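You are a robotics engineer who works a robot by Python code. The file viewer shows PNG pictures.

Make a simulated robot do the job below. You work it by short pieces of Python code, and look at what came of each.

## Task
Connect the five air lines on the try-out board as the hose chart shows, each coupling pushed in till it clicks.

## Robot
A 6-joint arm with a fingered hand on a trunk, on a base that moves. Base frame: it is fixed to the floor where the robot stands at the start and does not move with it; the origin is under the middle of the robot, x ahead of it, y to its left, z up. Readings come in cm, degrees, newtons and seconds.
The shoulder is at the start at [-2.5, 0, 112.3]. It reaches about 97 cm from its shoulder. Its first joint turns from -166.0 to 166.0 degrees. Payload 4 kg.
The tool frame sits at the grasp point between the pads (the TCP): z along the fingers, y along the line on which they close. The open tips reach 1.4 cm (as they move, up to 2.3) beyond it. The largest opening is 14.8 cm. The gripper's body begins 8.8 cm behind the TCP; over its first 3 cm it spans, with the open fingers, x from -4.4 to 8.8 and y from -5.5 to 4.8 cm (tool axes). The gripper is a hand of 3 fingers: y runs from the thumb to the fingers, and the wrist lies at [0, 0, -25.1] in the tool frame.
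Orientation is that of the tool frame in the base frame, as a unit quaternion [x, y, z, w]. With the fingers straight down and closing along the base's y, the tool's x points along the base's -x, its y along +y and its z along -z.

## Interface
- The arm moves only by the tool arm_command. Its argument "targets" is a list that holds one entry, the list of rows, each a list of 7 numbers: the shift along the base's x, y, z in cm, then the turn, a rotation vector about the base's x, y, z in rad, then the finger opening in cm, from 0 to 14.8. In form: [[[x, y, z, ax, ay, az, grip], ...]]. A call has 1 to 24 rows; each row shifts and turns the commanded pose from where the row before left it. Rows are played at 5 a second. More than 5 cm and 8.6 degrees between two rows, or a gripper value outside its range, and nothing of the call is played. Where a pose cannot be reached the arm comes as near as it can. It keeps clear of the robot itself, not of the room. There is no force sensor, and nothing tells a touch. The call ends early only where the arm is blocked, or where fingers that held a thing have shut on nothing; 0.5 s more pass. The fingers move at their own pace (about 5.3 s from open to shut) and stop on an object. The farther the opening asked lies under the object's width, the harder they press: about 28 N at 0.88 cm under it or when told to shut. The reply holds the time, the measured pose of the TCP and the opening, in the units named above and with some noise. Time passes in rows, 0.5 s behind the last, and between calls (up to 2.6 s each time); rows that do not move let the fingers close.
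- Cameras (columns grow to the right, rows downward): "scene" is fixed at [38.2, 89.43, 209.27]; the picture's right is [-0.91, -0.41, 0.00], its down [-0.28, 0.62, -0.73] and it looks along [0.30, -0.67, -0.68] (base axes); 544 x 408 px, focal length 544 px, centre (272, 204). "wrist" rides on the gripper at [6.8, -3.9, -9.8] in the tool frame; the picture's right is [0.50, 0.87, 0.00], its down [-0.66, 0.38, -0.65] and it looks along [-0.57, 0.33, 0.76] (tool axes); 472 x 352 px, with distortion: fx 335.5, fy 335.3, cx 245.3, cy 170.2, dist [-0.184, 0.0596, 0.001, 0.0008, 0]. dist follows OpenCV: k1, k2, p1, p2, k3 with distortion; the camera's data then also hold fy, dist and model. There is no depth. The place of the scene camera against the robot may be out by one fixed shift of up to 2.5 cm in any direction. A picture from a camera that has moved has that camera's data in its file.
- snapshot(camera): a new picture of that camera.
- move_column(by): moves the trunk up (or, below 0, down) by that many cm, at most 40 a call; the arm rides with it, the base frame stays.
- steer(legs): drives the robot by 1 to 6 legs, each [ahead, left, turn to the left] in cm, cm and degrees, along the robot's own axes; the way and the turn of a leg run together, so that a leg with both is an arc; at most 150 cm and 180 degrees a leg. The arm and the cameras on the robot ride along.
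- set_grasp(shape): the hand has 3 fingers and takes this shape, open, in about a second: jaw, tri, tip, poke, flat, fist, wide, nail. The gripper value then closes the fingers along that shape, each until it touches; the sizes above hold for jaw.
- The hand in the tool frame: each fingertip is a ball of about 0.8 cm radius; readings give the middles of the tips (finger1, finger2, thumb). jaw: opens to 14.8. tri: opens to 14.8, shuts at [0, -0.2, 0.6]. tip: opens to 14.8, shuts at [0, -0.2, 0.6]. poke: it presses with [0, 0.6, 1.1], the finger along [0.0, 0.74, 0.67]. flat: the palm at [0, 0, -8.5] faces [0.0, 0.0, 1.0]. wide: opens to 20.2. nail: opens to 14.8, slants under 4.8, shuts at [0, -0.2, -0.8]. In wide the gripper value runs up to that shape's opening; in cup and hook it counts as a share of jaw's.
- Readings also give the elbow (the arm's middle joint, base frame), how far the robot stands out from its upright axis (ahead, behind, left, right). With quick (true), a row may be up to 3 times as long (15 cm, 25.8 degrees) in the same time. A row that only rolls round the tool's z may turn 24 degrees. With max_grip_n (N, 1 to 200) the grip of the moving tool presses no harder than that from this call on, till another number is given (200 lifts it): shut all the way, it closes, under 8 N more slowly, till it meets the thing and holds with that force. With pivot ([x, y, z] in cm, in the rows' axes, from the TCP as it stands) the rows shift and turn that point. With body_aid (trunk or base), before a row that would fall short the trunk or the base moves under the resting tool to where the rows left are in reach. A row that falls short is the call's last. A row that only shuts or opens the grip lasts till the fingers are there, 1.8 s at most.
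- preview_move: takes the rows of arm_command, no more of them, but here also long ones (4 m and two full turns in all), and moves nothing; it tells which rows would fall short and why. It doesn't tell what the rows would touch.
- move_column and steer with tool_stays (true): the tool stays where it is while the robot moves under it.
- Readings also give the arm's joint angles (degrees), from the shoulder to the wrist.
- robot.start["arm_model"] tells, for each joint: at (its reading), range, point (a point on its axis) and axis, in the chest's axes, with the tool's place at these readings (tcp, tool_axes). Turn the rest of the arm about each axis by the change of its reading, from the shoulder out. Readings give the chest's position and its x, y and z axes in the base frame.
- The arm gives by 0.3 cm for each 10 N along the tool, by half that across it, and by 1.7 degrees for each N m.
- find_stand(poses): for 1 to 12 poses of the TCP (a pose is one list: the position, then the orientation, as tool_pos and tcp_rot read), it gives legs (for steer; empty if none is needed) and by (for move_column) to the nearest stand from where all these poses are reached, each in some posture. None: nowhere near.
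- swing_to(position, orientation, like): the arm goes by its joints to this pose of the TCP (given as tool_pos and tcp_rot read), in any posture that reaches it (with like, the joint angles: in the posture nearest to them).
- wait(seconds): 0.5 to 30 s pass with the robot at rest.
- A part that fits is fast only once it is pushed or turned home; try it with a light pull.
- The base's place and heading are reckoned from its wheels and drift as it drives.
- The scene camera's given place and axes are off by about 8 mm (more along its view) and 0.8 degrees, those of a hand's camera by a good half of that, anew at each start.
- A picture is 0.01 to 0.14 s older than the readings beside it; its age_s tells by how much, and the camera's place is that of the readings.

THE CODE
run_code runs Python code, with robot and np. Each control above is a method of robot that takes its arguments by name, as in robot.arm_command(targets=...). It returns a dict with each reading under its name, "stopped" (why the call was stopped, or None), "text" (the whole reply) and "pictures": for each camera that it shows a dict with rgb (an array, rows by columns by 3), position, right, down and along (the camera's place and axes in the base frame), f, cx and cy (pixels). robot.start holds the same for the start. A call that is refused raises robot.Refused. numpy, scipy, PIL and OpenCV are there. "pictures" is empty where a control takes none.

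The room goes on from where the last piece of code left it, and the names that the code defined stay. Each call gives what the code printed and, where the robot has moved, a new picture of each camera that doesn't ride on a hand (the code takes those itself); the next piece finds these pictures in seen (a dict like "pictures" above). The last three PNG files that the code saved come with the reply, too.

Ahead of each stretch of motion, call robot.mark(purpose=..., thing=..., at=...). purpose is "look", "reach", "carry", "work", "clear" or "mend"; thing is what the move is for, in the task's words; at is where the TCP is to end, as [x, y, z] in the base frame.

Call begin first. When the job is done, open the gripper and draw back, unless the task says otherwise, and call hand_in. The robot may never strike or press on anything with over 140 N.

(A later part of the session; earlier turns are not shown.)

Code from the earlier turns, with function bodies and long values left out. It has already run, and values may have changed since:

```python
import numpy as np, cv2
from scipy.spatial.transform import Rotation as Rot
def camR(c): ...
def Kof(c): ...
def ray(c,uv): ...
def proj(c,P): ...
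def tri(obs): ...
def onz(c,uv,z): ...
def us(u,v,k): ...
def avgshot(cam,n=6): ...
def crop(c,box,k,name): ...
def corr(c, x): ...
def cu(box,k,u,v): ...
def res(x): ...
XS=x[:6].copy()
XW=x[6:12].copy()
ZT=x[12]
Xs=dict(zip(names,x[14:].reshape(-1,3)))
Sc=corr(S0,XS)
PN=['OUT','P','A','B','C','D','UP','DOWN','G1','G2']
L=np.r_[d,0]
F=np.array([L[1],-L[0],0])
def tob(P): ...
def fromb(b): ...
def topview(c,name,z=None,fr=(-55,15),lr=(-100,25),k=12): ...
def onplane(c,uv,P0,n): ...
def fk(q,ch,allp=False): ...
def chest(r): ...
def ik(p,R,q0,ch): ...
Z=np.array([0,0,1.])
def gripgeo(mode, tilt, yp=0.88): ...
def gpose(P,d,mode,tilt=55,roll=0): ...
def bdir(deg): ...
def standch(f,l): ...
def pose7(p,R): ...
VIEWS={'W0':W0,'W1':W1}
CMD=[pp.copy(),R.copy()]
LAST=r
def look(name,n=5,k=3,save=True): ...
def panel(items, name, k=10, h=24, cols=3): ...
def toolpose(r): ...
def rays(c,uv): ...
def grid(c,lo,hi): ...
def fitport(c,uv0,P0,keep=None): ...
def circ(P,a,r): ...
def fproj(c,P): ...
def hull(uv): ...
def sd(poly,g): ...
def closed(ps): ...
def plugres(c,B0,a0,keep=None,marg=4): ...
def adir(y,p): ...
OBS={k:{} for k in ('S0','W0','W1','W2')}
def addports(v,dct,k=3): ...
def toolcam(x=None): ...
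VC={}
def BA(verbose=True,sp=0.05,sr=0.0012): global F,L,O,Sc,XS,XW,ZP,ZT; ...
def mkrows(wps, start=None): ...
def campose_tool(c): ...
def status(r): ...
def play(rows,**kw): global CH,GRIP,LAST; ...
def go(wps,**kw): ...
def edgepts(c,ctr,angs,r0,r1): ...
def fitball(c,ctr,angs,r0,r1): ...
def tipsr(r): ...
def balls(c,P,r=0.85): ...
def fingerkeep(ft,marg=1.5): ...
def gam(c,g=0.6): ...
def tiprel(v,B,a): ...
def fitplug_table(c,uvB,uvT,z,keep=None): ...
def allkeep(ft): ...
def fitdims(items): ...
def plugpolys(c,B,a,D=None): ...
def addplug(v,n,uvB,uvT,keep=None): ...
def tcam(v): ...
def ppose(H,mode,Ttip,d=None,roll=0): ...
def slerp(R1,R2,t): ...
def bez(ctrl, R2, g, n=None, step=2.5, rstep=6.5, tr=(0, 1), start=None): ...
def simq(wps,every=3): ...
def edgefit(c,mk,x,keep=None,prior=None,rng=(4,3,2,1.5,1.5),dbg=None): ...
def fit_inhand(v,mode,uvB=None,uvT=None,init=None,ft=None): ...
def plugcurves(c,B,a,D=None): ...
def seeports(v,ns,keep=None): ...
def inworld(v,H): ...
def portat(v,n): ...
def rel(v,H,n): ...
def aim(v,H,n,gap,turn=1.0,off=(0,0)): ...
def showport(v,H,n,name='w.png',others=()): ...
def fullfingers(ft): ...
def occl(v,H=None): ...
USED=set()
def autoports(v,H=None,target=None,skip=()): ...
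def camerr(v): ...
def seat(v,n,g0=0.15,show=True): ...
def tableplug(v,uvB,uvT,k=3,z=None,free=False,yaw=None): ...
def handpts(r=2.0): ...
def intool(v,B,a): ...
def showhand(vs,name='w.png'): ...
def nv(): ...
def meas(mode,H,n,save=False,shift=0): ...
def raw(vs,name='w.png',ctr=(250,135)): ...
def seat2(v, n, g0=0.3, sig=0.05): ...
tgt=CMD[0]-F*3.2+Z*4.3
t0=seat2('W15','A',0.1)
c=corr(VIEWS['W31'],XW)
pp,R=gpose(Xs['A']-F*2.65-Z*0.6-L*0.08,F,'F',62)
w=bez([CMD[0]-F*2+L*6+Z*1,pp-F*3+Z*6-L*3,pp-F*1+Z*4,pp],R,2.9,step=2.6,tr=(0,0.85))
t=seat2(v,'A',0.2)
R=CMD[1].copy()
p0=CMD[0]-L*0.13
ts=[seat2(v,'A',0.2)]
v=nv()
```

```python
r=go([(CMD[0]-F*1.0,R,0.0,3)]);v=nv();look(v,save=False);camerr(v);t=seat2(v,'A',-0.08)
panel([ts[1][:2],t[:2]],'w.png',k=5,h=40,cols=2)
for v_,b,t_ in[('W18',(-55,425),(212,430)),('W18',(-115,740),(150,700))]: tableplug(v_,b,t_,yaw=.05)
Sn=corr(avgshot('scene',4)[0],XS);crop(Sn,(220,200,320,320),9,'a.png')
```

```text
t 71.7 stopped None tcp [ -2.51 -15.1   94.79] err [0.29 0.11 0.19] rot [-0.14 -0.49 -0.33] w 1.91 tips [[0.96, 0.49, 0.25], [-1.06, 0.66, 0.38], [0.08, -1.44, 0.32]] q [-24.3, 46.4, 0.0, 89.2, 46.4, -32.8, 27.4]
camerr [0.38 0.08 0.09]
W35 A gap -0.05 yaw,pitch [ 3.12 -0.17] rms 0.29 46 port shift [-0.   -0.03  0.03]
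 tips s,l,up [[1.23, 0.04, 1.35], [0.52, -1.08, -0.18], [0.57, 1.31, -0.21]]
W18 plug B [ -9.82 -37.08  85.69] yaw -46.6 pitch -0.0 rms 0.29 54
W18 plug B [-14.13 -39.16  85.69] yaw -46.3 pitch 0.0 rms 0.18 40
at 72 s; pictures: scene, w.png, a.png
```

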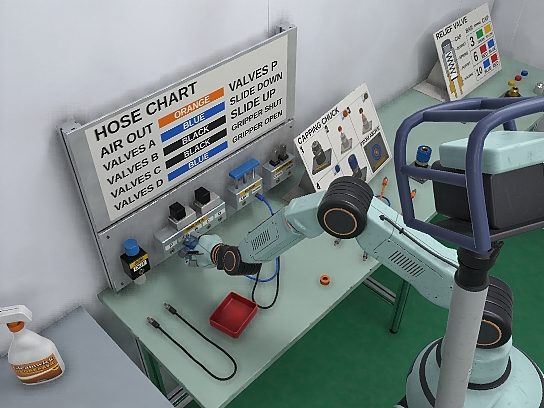

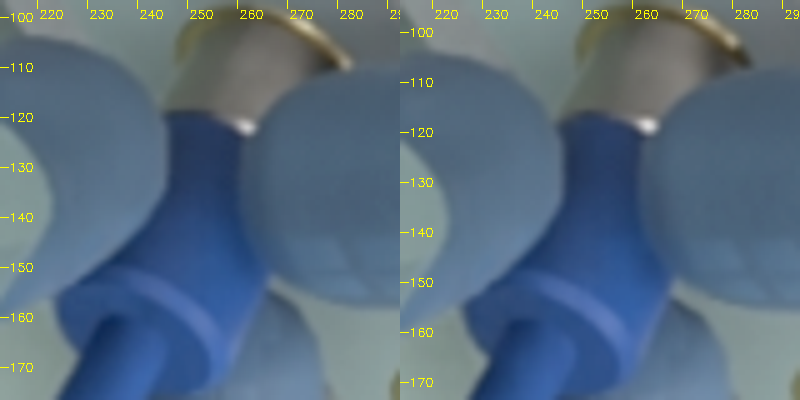

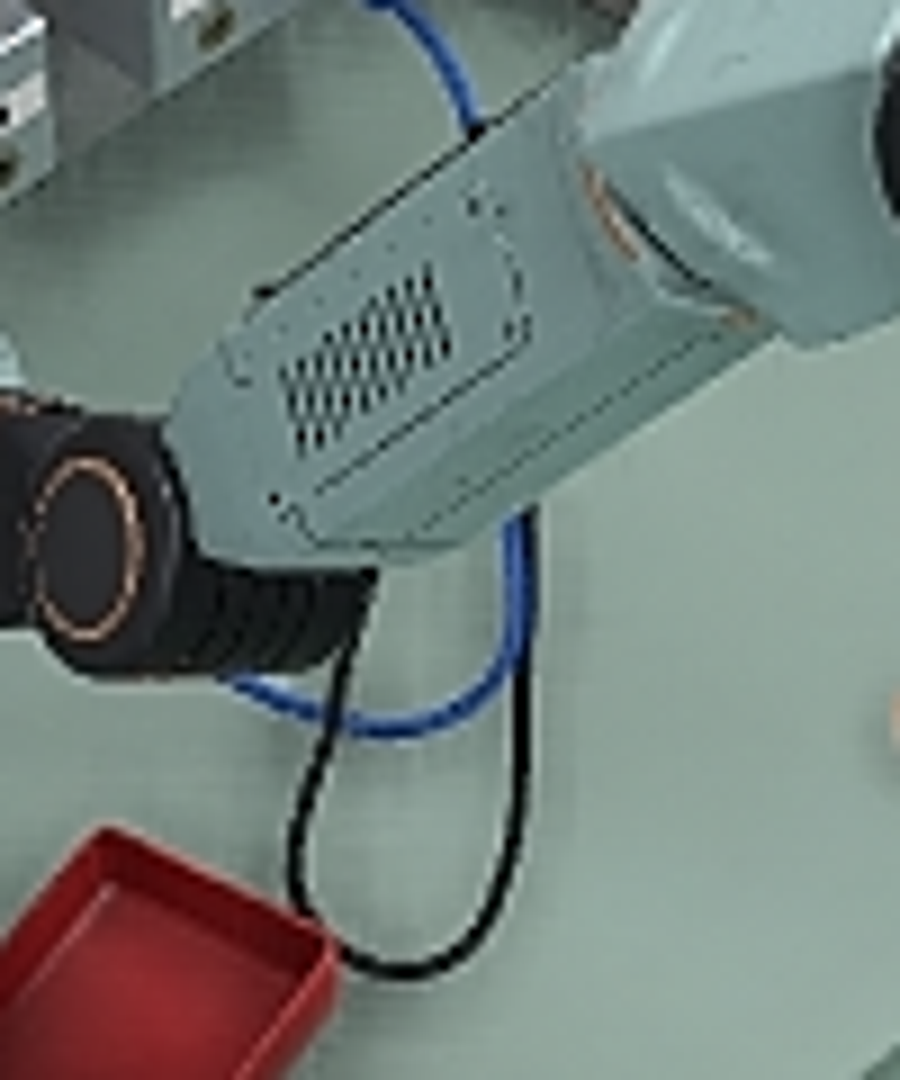

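```python
Bk,ak=tableplug('W18',(-55,425),(212,430),yaw=.05);lf=np.cross(Z,ak)
PG=Bk+ak*0.8;pp,R2=gpose(PG+Z*8+lf*3.5-ak*1,ak,'F',57)
robot.mark(purpose='clear',thing='blue coupling in VALVES A',at=list(map(float,CMD[0]+Z*3-F*2)))
r=go([(CMD[0]+F*0.3+Z*.1,R,3.0,2)])
robot.mark(purpose='reach',thing='black air line coupling',at=list(map(float,gpose(PG,ak,'F',57)[0])))
w=bez([CMD[0]+Z*7-F*2,pp+Z*5+L*6,pp],R2,3.0,step=2.4,tr=(0.15,1));simq(w,5)
r=go(w);v=nv();look(v);autoports(v);VK=v
Sn=corr(avgshot('scene',4)[0],XS)
```

```text
W18 plug B [ -9.82 -37.08  85.69] yaw -46.6 pitch -0.0 rms 0.29 54
t 72.6 stopped None tcp [ -2.37 -15.14  94.76] err [0.14 0.07 0.06] rot [-0.21 -0.07 -0.11] w 2.92 tips [[1.45, 0.68, 0.28], [-1.55, 0.88, 0.39], [-0.08, -1.86, 0.36]] q [-24.2, 46.5, 0.0, 88.7, 47.1, -32.2, 26.5]
0 [ -3. -15.  96.] [-24.  45.   0.  90.  47. -32.  27.] 
5 [ -6. -23.  99.] [-24.  38.   0.  96.  69. -39.  16.] 
10 [ -7. -32.  96.] [-21.  42.   0.  90.  91. -50.  11.] 
12 [ -7. -35.  95.] [-20.  45.   0.  87.  95. -53.  10.] 
max step 7.2
t 75.6 stopped None tcp [ -7.3  -34.43  94.75] err [ 0.13  0.09 -0.01] rot [-0.2  -0.23  0.04] w 3.07 tips [[1.99, 1.16, 0.51], [-1.95, 1.33, 0.58], [0.02, -2.33, 0.66]] q [-19.5, 45.1, 0.0, 86.8, 95.1, -52.6, 9.9]
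W36 ports {}
at 76 s; pictures: scene, w.png
```

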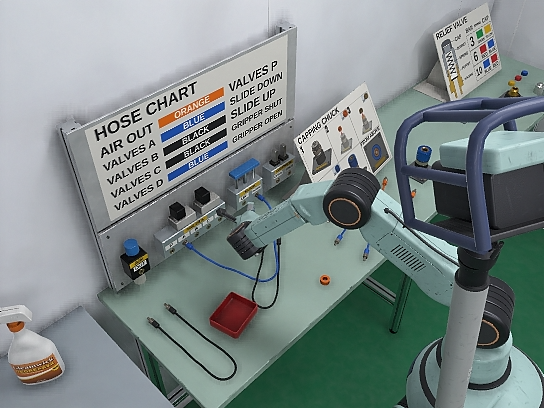

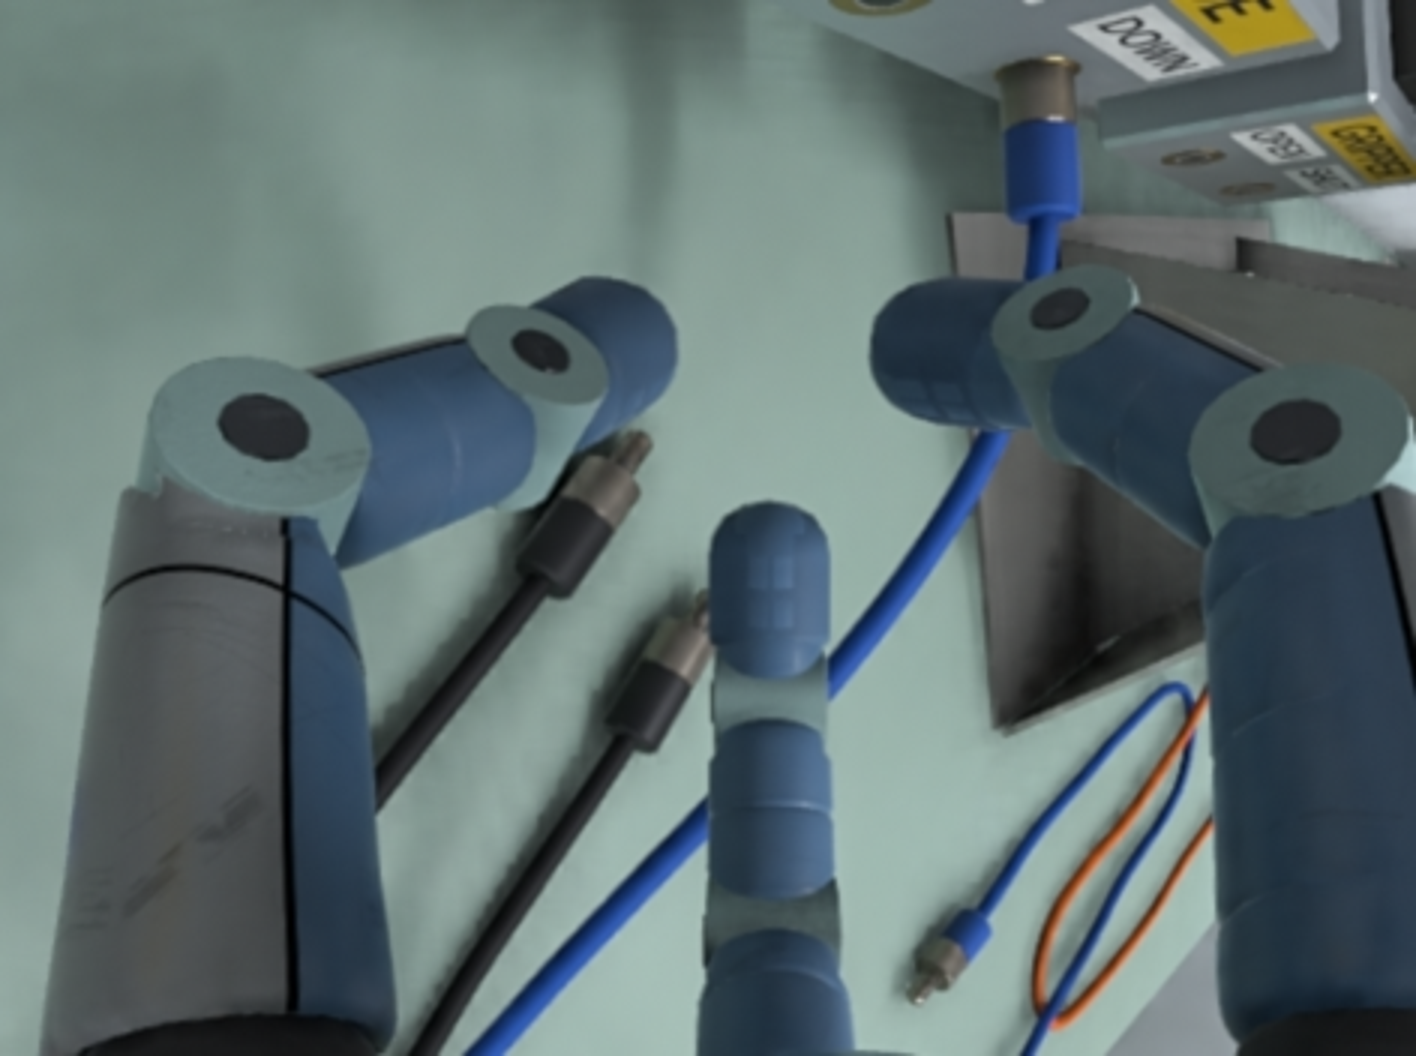

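```python
Bk,ak=tableplug(VK,(542,577),(642,438));t=tableplug.t
Bk2,ak2=tableplug(VK,(629,737),(706,594))
def curve3d(v,uvs,scpoly,k=3):
    c=corr(VIEWS[v],XW);sp=np.array(scpoly,float);tt=np.linspace(0,len(sp)-1,300);sp=np.c_[np.interp(tt,range(len(sp)),sp[:,0]),np.interp(tt,range(len(sp)),sp[:,1])];out=[]
    for uv in uvs:
        o,d=ray(c,us(*uv,k));P=o+np.arange(5,40,.05)[:,None]*d;P=P[P[:,2]>84.5];D=np.linalg.norm(fproj(Sc,P)[:,None]-sp[None],axis=2).min(1);out.append(P[D.argmin()])
    return np.array(out)
scp=fproj(Sc,fromb([[f,l,ZT-.3] for f,l in [(4,-50),(1,-49.7),(-2,-48),(-7,-44),(-11.5,-40),(-16,-35.8),(-20,-32.5),(-22,-28)]]))
HB=curve3d(VK,[(1042,250),(990,440),(950,520),(900,595),(835,675),(700,820),(600,920),(490,1050)],scp)
for P in HB: print(tob(P),'km1:',np.round([(P-Bk)@ak,(P-Bk)@np.cross(Z,ak),P[2]-ZT],1),'km2:',np.round([(P-Bk2)@ak2,(P-Bk2)@np.cross(Z,ak2)],1))
c=corr(VIEWS[VK],XW)
print('sign',tob(onz(c,us(1003,732,3),85)),tob(onz(c,us(950,214,3),85.2)),tob(onz(c,us(1090,650,3),85.3)))
print(tob(tri([(VC['W1'],us(240,635,3)),(Sc,us(882,418,3))])[0]),tob(tri([(VC['W1'],us(428,152,3)),(Sc,us(988,664,3))])[0]))
panel([t,tableplug.t],'a.png',k=6,h=40)
```

```text
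W36 plug B [-10.14 -37.19  85.69] yaw -46.2 pitch 0.1 rms 0.30 97
W36 plug B [-14.23 -39.37  85.69] yaw -44.5 pitch 0.0 rms 0.30 88
[ -3.76 -43.26  94.4 ] km1: [8.8 0.4 8.7] km2: [10.2  4.6]
[ -7.47 -42.36  93.59] km1: [ 5.6 -1.7  7.9] km2: [6.9 2.6]
[ -8.96 -41.34  93.25] km1: [ 3.8 -2.   7.6] km2: [5.1 2.3]
[-10.3  -40.35  92.73] km1: [ 2.2 -2.3  7. ] km2: [3.5 2.1]
[-11.72 -39.27  91.96] km1: [ 0.4 -2.6  6.3] km2: [1.7 1.8]
[-14.3  -37.12  90.34] km1: [-2.9 -3.   4.7] km2: [-1.6  1.6]
[-16.12 -35.51  89.15] km1: [-5.3 -3.2  3.5] km2: [-4.1  1.4]
[-18.45 -33.47  88.06] km1: [-8.4 -3.4  2.4] km2: [-7.1  1.2]
sign [-19.3  -58.53  85.  ] [ -0.08 -55.21  85.2 ] [-17.55 -65.94  85.3 ]
[ -4.29 -55.57 111.53] [-19.09 -57.44  85.7 ]
at 76 s; pictures: a.png
```

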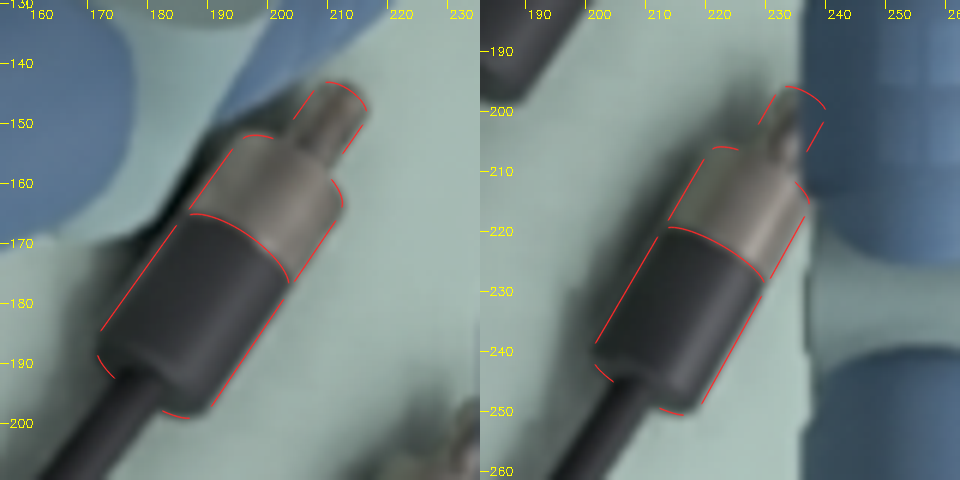

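```python
lf=np.cross(Z,ak);PG=Bk+ak*0.75-Z*0.03;pp,R=gpose(PG,ak,'F',57)
w=bez([pp+lf*3.6+Z*2.2-ak*.5,pp+lf*2.5+Z*1.9-ak*.5,pp+Z*1.8-ak*0.6],R,3.0,step=1.6)
r=go(w,max_grip_n=10);v=nv();look(v);camerr(v)
c=corr(VIEWS[v],XW);B,a=tableplug(v,*fproj(c,[Bk,Bk+4.2*ak]),k=0);panel([tableplug.t],'a.png',k=6,h=45)
```

```text
t 77.3 stopped None tcp [ -9.91 -37.29  88.56] err [ 0.14 -0.01  0.03] rot [-0.09 -0.12  0.25] w 3.07 tips [[1.99, 1.16, 0.51], [-1.95, 1.33, 0.58], [0.02, -2.33, 0.66]] q [-17.3, 48.6, 0.0, 93.7, 84.8, -50.8, 23.1]
camerr [0.11 0.12 0.13]
W37 plug B [-10.01 -37.48  85.69] yaw -47.2 pitch 0.1 rms 0.28 51
at 77 s; pictures: scene, w.png, a.png
```

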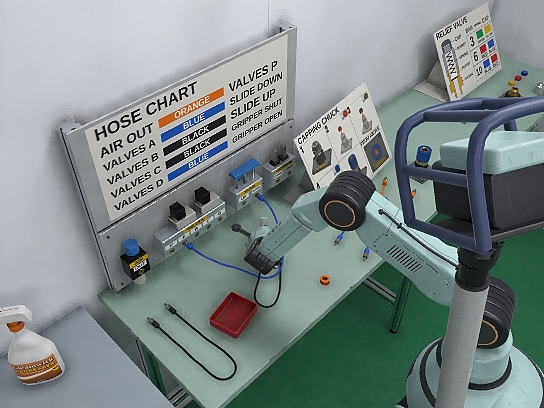

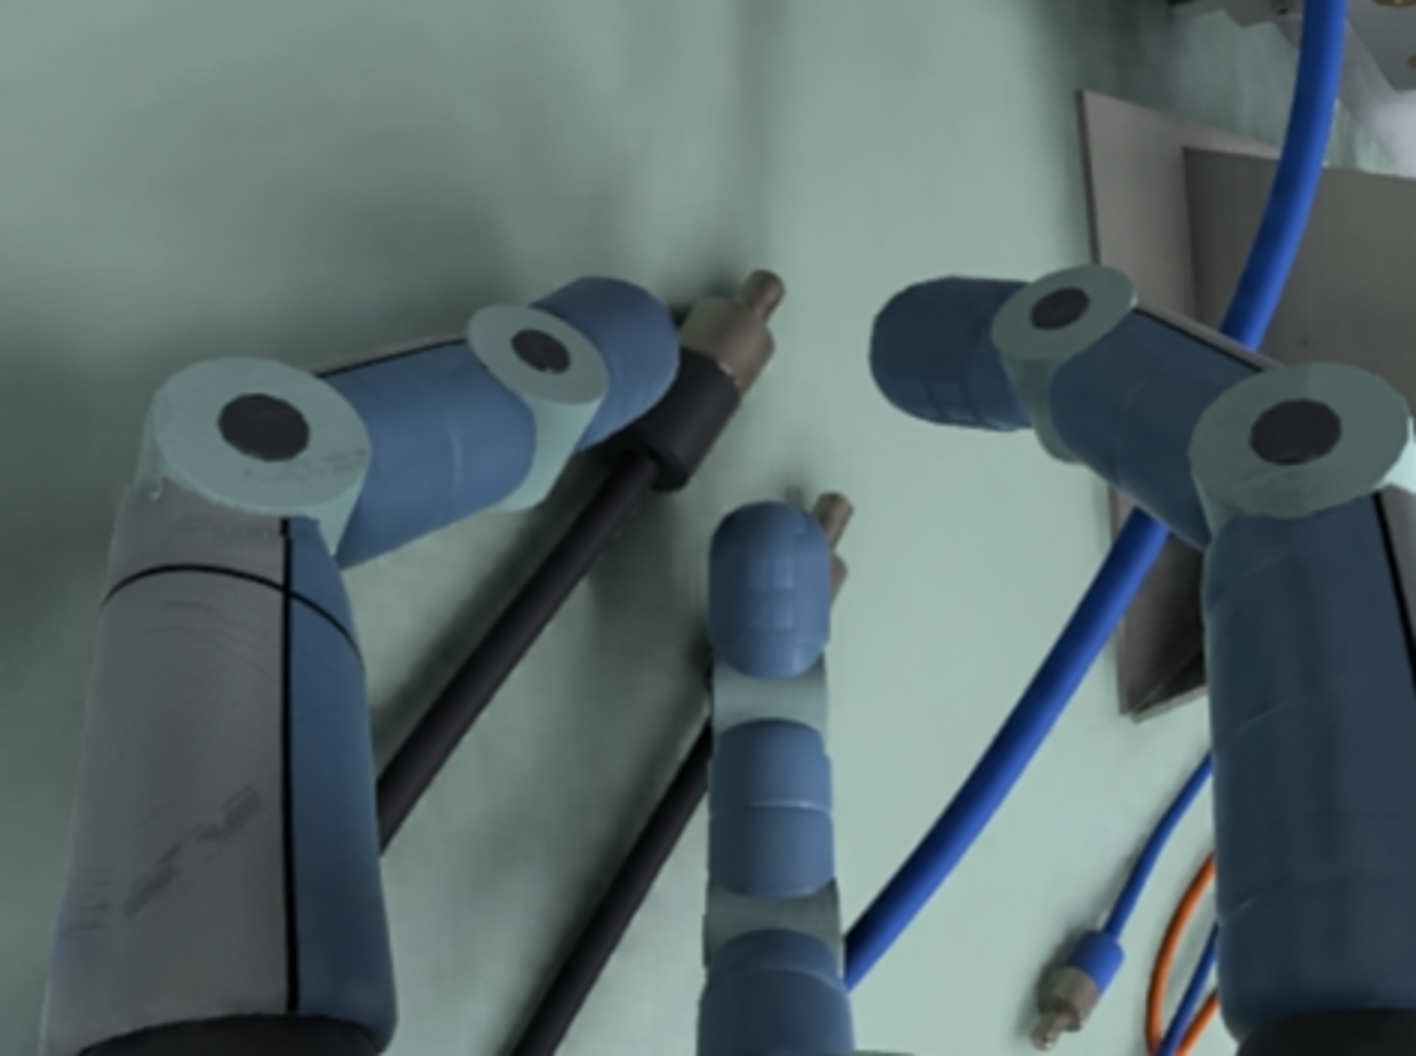

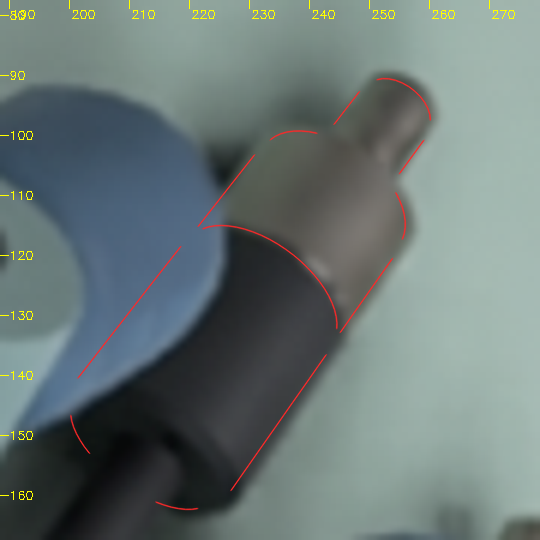

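```python
def pinch(v,B,a,tilt=57,s=0.75,dz=-0.05):
    e=campose_tool(VIEWS[v])[0]-CMD[0];e[2]=0;ah=a*[1,1,0];ah/=np.linalg.norm(ah)
    pp,R=gpose(B+a*s+Z*dz-e,ah,'F',tilt);n=max(2,int(np.ceil(np.linalg.norm(pp-CMD[0])/0.9)))
    go([(pp+Z*0.3,R,2.7,n),(pp,R,2.3,2),(pp,R,0.9,1)],max_grip_n=10)
    v2=nv();look(v2,save=False);tiprel(v2,B,a);H=fit_inhand(v2,'F',init=intool(v2,B,a));showhand([(v2,H)]);return H
H=pinch(v,B,a)
```

```text
t 79.0 stopped None tcp [ -9.49 -38.04  86.8 ] err [0.13 0.09 0.09] rot [-0.05 -0.2   0.3 ] w 2.05 tips [[0.61, 0.3, 0.14], [-1.08, 0.87, 0.31], [0.0, -1.56, 0.39]] q [-16.4, 51.3, 0.0, 91.6, 84.6, -50.8, 23.9]
camerr [-0.04  0.13  0.1 ]
[ 1.1  -0.05  1.61]
[ 0.61 -1.39  0.53]
[0.51 1.25 0.25]
W38 s 0.68 delta 0.16 yaw 4.4 pitch -4.0 tip [1.04 0.27 3.45] px [271.48  91.56] dists [1.4, 1.35, 1.33] rms 0.18 n 71
at 79 s; pictures: scene, w.png
```

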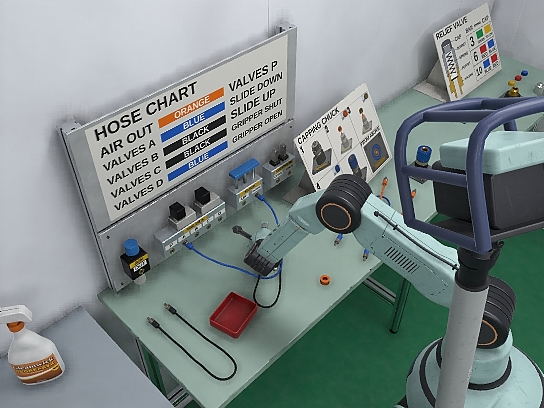

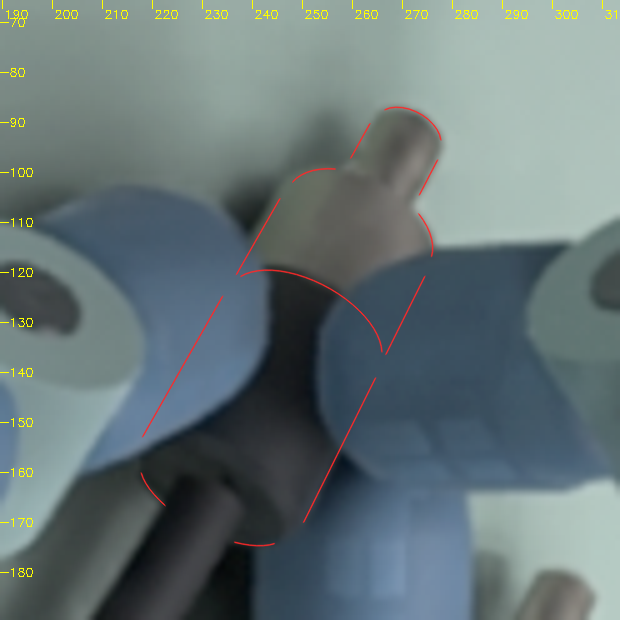

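```python
def nominal(H,yaw=0,pitch=-1):
    a0,u0,pin=gripgeo('F',55);l0=np.cross(u0,a0);y,p_=np.radians([yaw,pitch]);aa=a0*np.cos(y)*np.cos(p_)+l0*np.sin(y)*np.cos(p_)+u0*np.sin(p_)
    return H[0]+H[1]*.75-aa*.75,aa
pp,R=ppose(nominal(H,1,-1),'F',Xs['C']-F*1.8)
robot.mark(purpose='carry',thing='black air line coupling to VALVES C',at=list(map(float,pp)))
w=bez([CMD[0]+lf*4.5+Z*1.0,pp-F*4-L*2,pp],R,0.9,step=1.9,tr=(0.1,0.95));simq(w,5)
r=go(w);v,H,e=meas('F',H,'C',save=True);showport(v,H,'C','a.png')
```

```text
0 [ -9. -37.  87.] [-17.  52.   0.  90.  86. -51.  22.] 
5 [ -8. -31.  91.] [-18.  44.   0.  99.  67. -41.  25.] 
10 [ -6. -25.  95.] [-16.  38.   0. 102.  36. -27.  35.] 
11 [ -5. -24.  95.] [-17.  39.   0. 100.  38. -26.  33.] 
max step 6.3
t 81.9 stopped None tcp [ -5.07 -23.91  94.94] err [ 0.18  0.1  -0.1 ] rot [-0.28  0.08 -0.16] w 1.63 tips [[0.66, 0.33, 0.23], [-0.89, 0.88, 0.35], [0.0, -1.51, 0.52]] q [-16.7, 38.7, 0.0, 99.6, 39.1, -26.1, 32.1]
W39 s 0.68 delta 0.23 yaw 5.5 pitch -2.5 tip [1.18 0.25 3.53] px [272.76  88.19] dists [1.42, 1.32, 1.27] rms 0.17 n 71
W39 ports {'C': [2.6, -0.4]}
tip-port (f,l,z) [-1.64  0.49 -0.19] yaw,pitch [ 4.37 -1.55]
camerr [0.04 0.21 0.1 ]
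at 82 s; pictures: scene, w.png, a.png
```

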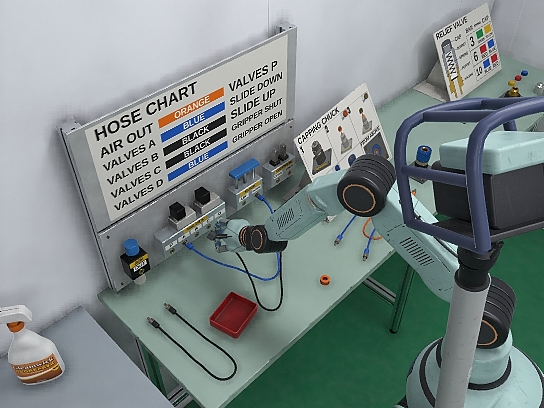

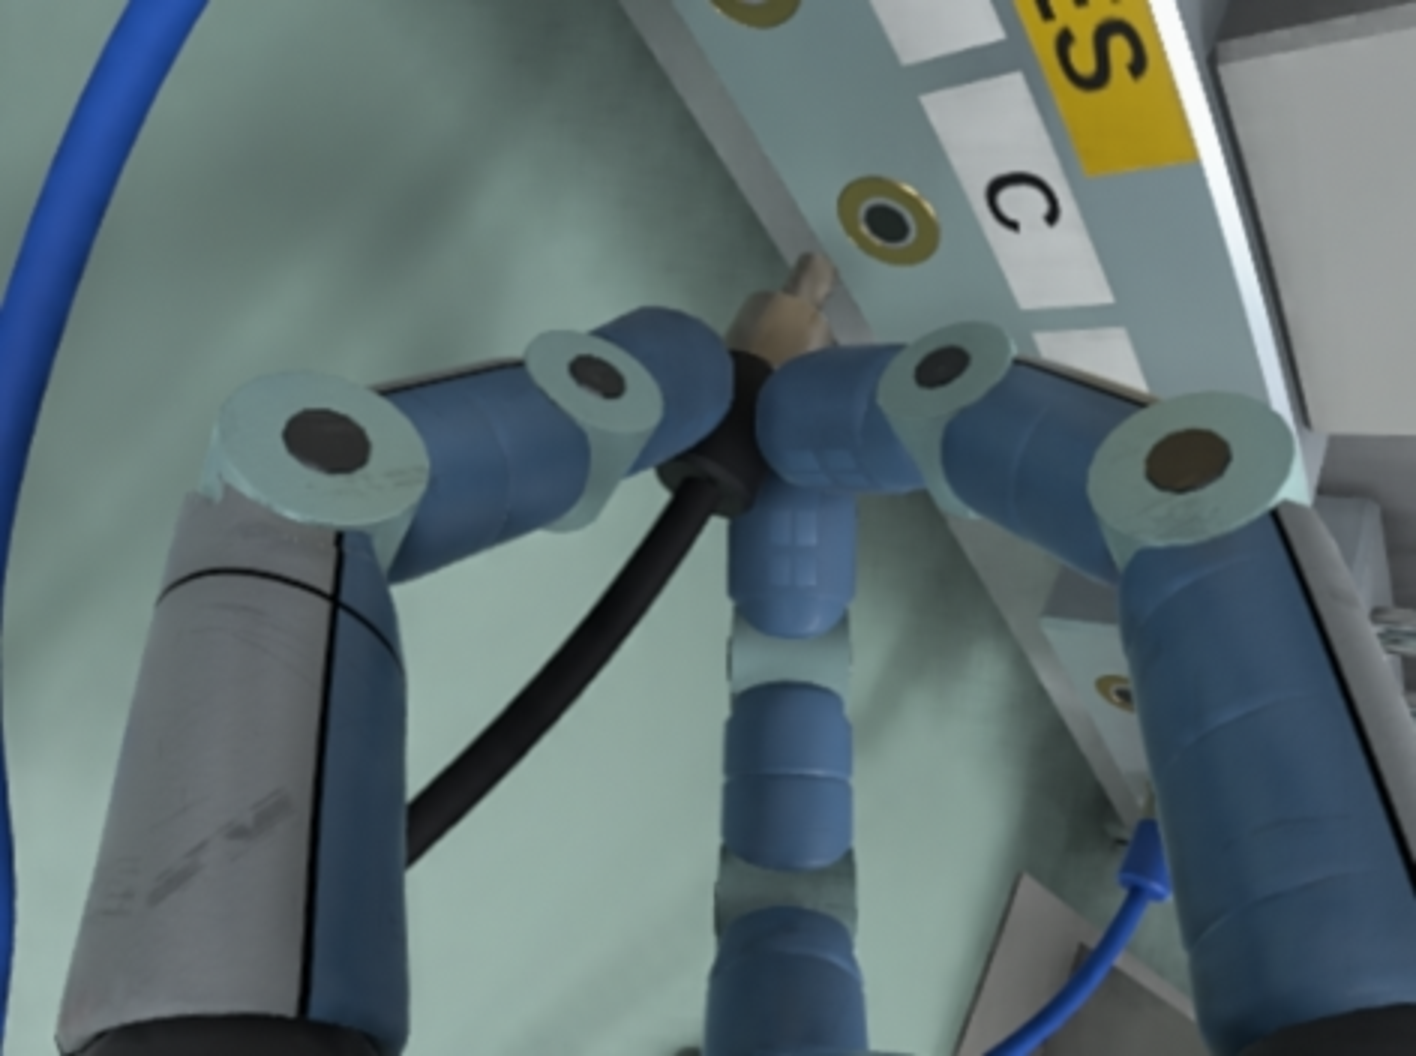

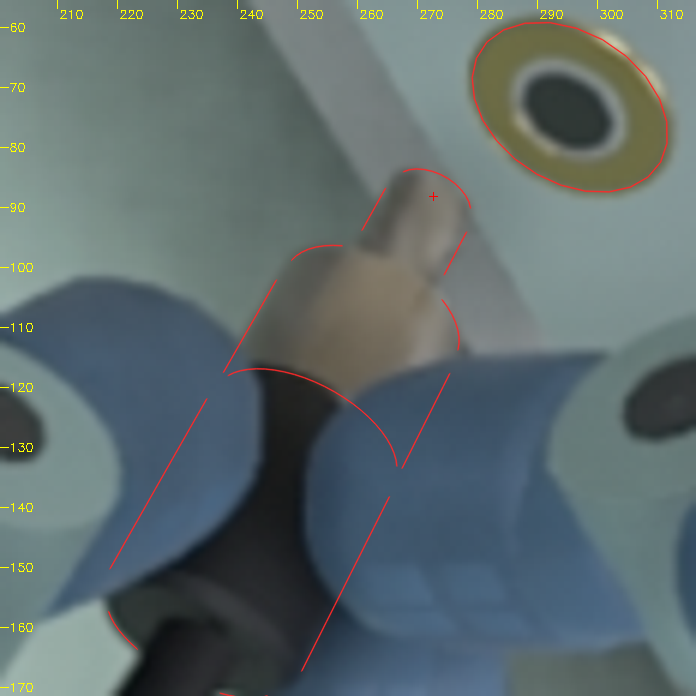

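```python
def enter(v,H,n,thing):
    pp,R=aim(v,H,n,0.35,turn=0.85);go([(pp,R,0.9,3)]);v1,H1,e=meas('F',H,n)
    if np.hypot(e@L,e@Z)>0.45 or edgefit.rms>0.4 or e@F>-0.05: showport(v1,H1,n);print('CHECK');return v1,H1,False
    pp,R=aim(v1,H1,n,0.08,turn=0.5)
    robot.mark(purpose='work',thing=thing,at=list(map(float,pp+F*1.3)))
    go([(pp,R,0.9,2),(pp+F*0.95,R,0.9,3)]);v2=nv();look(v2,save=False);camerr(v2);t=seat2(v2,n,0.55)
    showport(v1,H1,n,'a.png');panel([t,t[:2]],'w.png',k=5,h=50);return v2,H1,True
v,H,ok=enter(v,H,'C','black coupling into VALVES C')
```

```text
tip-port (f,l,z) [-1.64  0.49 -0.19] yaw,pitch [ 4.37 -1.55]
t 83.0 stopped None tcp [ -3.77 -24.14  95.02] err [ 0.23  0.12 -0.12] rot [ 0.02 -0.   -0.13] w 1.46 tips [[0.49, 0.35, 0.11], [-0.89, 0.88, 0.35], [0.0, -1.51, 0.52]] q [-17.3, 40.4, 0.0, 96.5, 46.3, -27.9, 27.7]
W40 s 0.68 delta 0.25 yaw 4.9 pitch -3.2 tip [1.12 0.26 3.56] px [272.15  88.88] dists [1.39, 1.33, 1.27] rms 0.14 n 72
W40 ports {'C': [0.1, 1.2]}
tip-port (f,l,z) [-0.3  -0.06 -0.04] yaw,pitch [ 0.26 -1.03]
camerr [ 0.09  0.11 -0.07]
tip-port (f,l,z) [-0.3  -0.06 -0.04] yaw,pitch [ 0.26 -1.03]
t 84.5 stopped None tcp [ -3.01 -23.86  95.17] err [-0.18  0.33  0.02] rot [-0.11  0.05  0.09] w 1.47 tips [[0.48, 0.22, 0.2], [-0.89, 0.88, 0.35], [0.06, -1.34, 0.48]] q [-17.2, 41.5, 0.0, 94.5, 46.5, -27.7, 27.2]
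camerr [-0.2   0.25  0.02]
W41 C gap 0.62 yaw,pitch [-0.11  0.63] rms 0.47 37 port shift [ 0.   -0.06 -0.02]
 tips s,l,up [[1.05, 0.1, 1.42], [0.61, -1.13, 0.62], [0.76, 1.27, 0.3]]
at 84 s; pictures: scene, a.png, w.png
```

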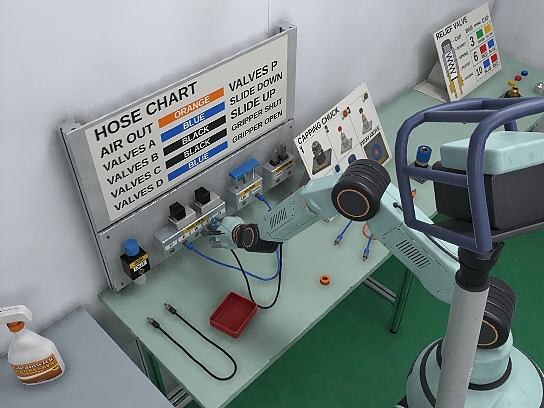

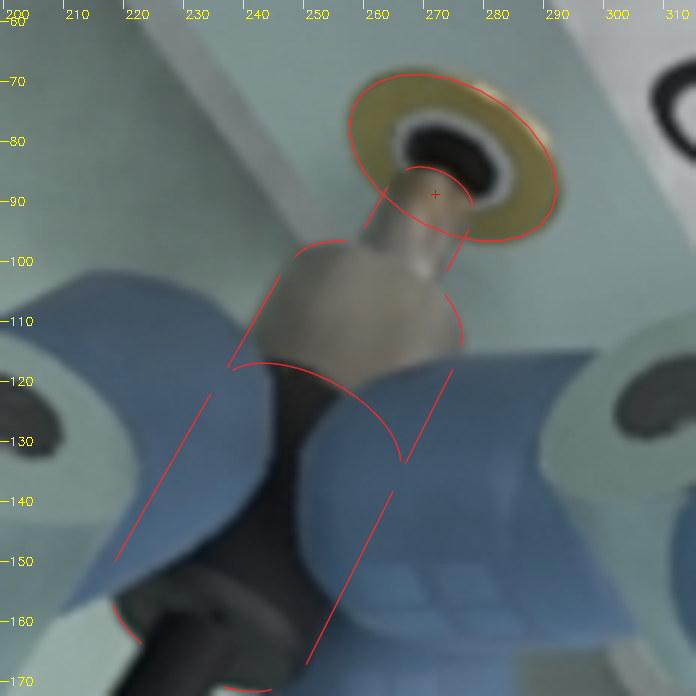

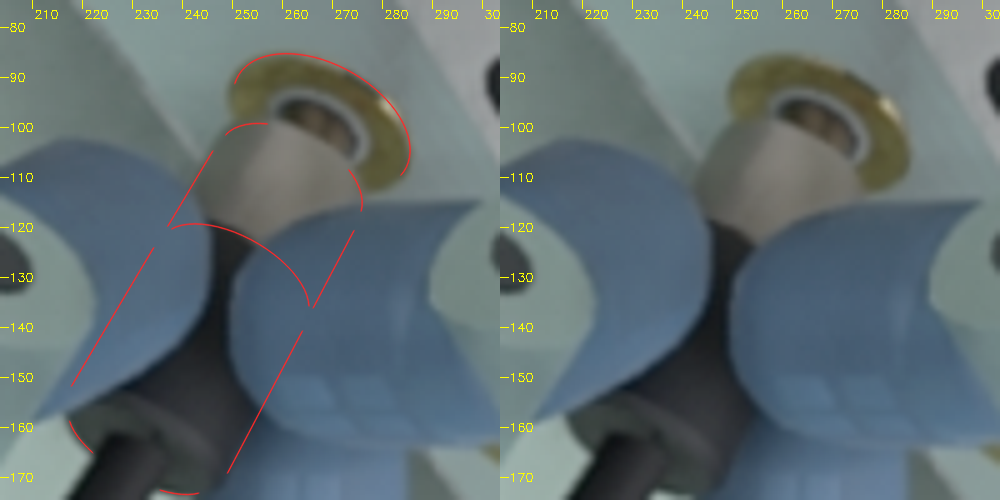

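```python
def cage(n,gap,off,roll=0,extra=0.0,tilt=62):
    up=Rot.from_rotvec(-F*np.radians(roll)).apply(Z)
    pp,R=gpose(Xs[n]-F*(3+gap-0.7)-up*0.58-Z*0.05-np.array(off)@np.array([F,L,Z]),F,'F',tilt,roll);w=[];p0=CMD[0]
    if extra: p0=p0+F*extra;w+=[(p0,CMD[1],0.9,2)]
    w+=[(p0-F*0.3,CMD[1],2.5,1),(p0-F*0.3,CMD[1],2.5,3),(pp,R,2.5,3)]
    go(w);v=nv();look(v,save=False);camerr(v);t=seat2(v,n,gap);cage.t=t;return v
def home(n,gap,more=0.85):
    p0,R=CMD[0].copy(),CMD[1].copy()
    go([(p0,R,0.0,1),(p0+F*(gap+more),R,0.0,5)],max_grip_n=22);v=nv();look(v,save=False);camerr(v);home.t=seat2(v,n,-0.05);return v
v=cage('C',0.5,(0.09,0.15,-0.03),extra=0.25);ts=[cage.t]
if seat2.gap<0.7: v=home('C',seat2.gap);ts.append(home.t)
panel(ts+[t[:2] for t in ts],'w.png',k=5,h=48,cols=2)
```

```text
t 86.7 stopped None tcp [ -2.92 -23.97  94.53] err [ 0.09  0.16 -0.07] rot [-0.22  0.13  0.01] w 2.39 tips [[1.66, 0.97, 0.6], [-1.68, 0.99, 0.66], [-0.01, -1.98, 0.53]] q [-15.7, 42.5, 0.0, 97.4, 28.8, -32.1, 40.5]
camerr [0.21 0.14 0.05]
W42 C gap 0.49 yaw,pitch [2.74 5.58] rms 0.15 83 port shift [0.   0.03 0.15]
 tips s,l,up [[2.3, 0.02, 1.89], [0.68, -1.61, -0.52], [0.7, 1.78, -0.51]]
t 88.8 stopped None tcp [ -2.03 -24.    94.77] err [-0.37  0.13  0.17] rot [-0.18  0.04  0.04] w 1.1 tips [[1.0, 0.58, 0.47], [-1.25, 0.65, 0.59], [0.04, -1.29, 0.49]] q [-15.4, 43.3, 0.0, 95.4, 29.3, -30.9, 39.8]
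camerr [-0.57  0.18  0.05]
W43 C gap -0.03 yaw,pitch [2.97 1.25] rms 0.18 35 port shift [-0.   -0.08 -0.11]
 tips s,l,up [[1.72, 0.18, 1.44], [0.83, -0.97, -0.28], [0.93, 1.35, -0.11]]
at 89 s; pictures: scene, w.png
```

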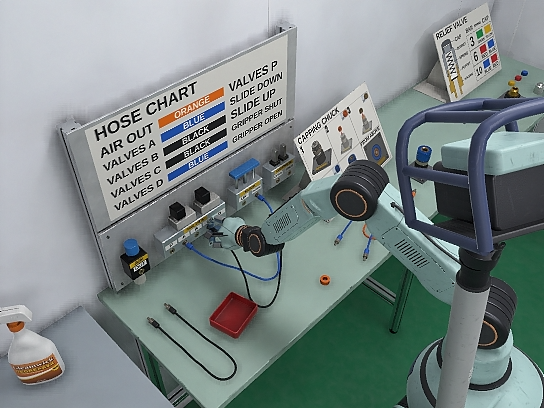

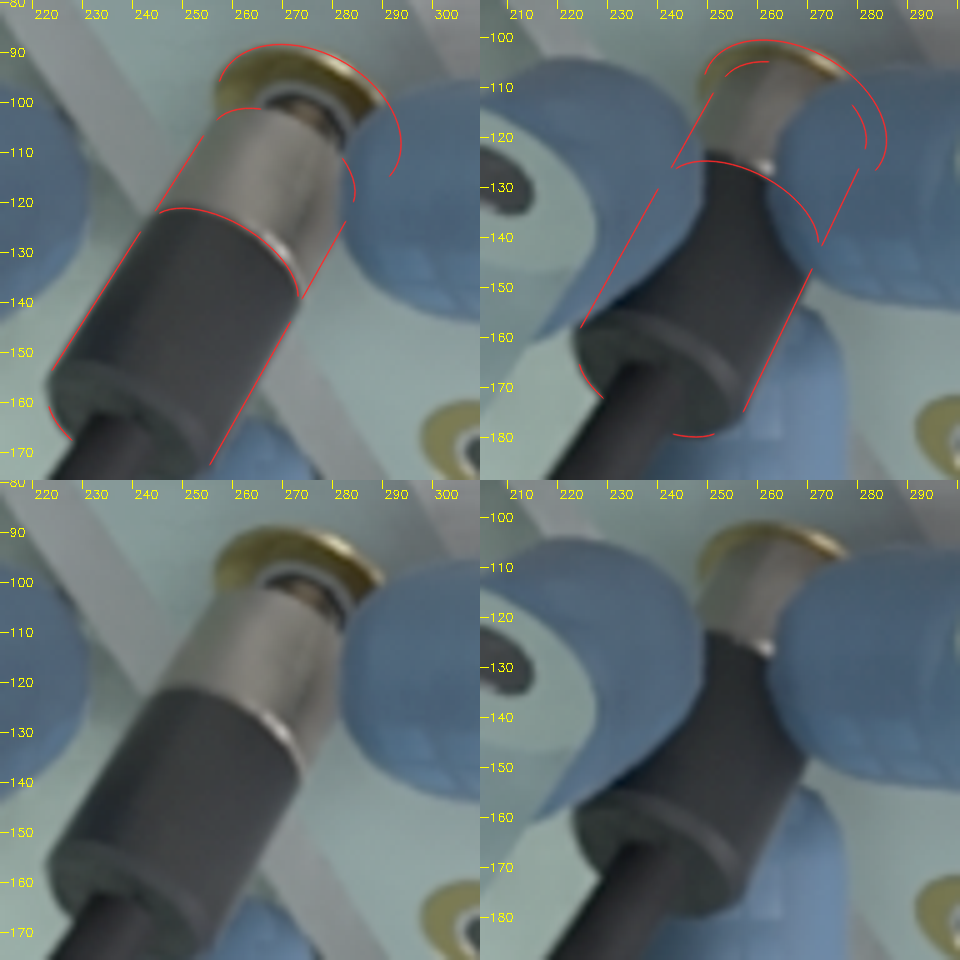

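```python
def tug(n):
    go([(CMD[0]-F*1.0,CMD[1],0.0,3)]);v=nv();look(v,save=False);camerr(v);tug.t=seat2(v,n,-0.05)
    lag=((campose_tool(VIEWS[v])[0]+toolpose(LAST)[0])/2-CMD[0])@F;ok=seat2.gap<0.06 and lag>0.2;print('TUG',n,ok,round(lag,2))
    panel([home.t[:2],tug.t[:2]],'t.png',k=4,h=42)
    if ok: USED.add(n)
    return ok
def letgo(thing,g=3.0):
    robot.mark(purpose='clear',thing=thing,at=list(map(float,CMD[0]+Z*3-F*2)))
    p0=CMD[0]+F*0.3;go([(p0,CMD[1],0.0,1),(p0,CMD[1],g,1)],max_grip_n=10)
if tug('C'):
    letgo('black coupling in VALVES C')
    lf=np.cross(Z,ak2);PG=Bk2+ak2*0.8;pp,R2=gpose(PG+Z*8-lf*4-ak2*1.5,ak2,'F',57)
    robot.mark(purpose='reach',thing='other coupling of the black air line',at=list(map(float,gpose(PG,ak2,'F',57)[0])))
    w=bez([CMD[0]+Z*5-F*3,pp+Z*5+lf*5,pp],R2,3.0,step=2.4,tr=(0.15,1));simq(w,5)
    r=go(w);v=nv();look(v);VK=v
```

```text
t 89.8 stopped None tcp [ -2.31 -23.99  94.62] err [0.36 0.14 0.02] rot [ 0.   -0.35  0.03] w 1.09 tips [[1.0, 0.58, 0.47], [-1.08, 0.78, 0.58], [0.04, -1.29, 0.49]] q [-15.5, 42.9, 0.0, 96.4, 28.6, -31.9, 40.5]
camerr [ 0.32  0.17 -0.06]
W44 C gap -0.01 yaw,pitch [2.66 0.54] rms 0.24 40 port shift [-0.   -0.03 -0.14]
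 tips s,l,up [[1.61, 0.12, 1.35], [0.85, -1.07, -0.2], [0.85, 1.29, -0.22]]
TUG C True 0.34
t 90.9 stopped None tcp [ -2.22 -24.18  94.51] err [ 0.15 -0.05 -0.09] rot [-0.09  0.08  0.09] w 3.24 tips [[1.95, 1.11, 0.49], [-2.01, 1.18, 0.56], [-0.04, -2.35, 0.47]] q [-15.4, 43.1, 0.0, 96.0, 29.0, -31.2, 40.1]
0 [ -3. -24.  95.] [-15.  41.   0.  98.  29. -32.  41.] 
5 [ -9. -31.  98.] [-16.  32.   0. 110.  47. -37.  34.] 
10 [-15. -39.  97.] [-15.  30.   0. 115.  70. -46.  30.] 
13 [-18. -42.  95.] [-15.  33.   0. 115.  77. -50.  31.] 
max step 6.6
t 94.1 stopped None tcp [-17.42 -41.71  94.76] err [0.13 0.   0.  ] rot [-0.16  0.15  0.08] w 3.0 tips [[2.07, 1.13, 0.57], [-2.01, 1.18, 0.56], [0.06, -2.27, 0.59]] q [-14.7, 33.1, 0.0, 114.8, 76.8, -49.5, 30.3]
at 94 s; pictures: scene, t.png, w.png
```

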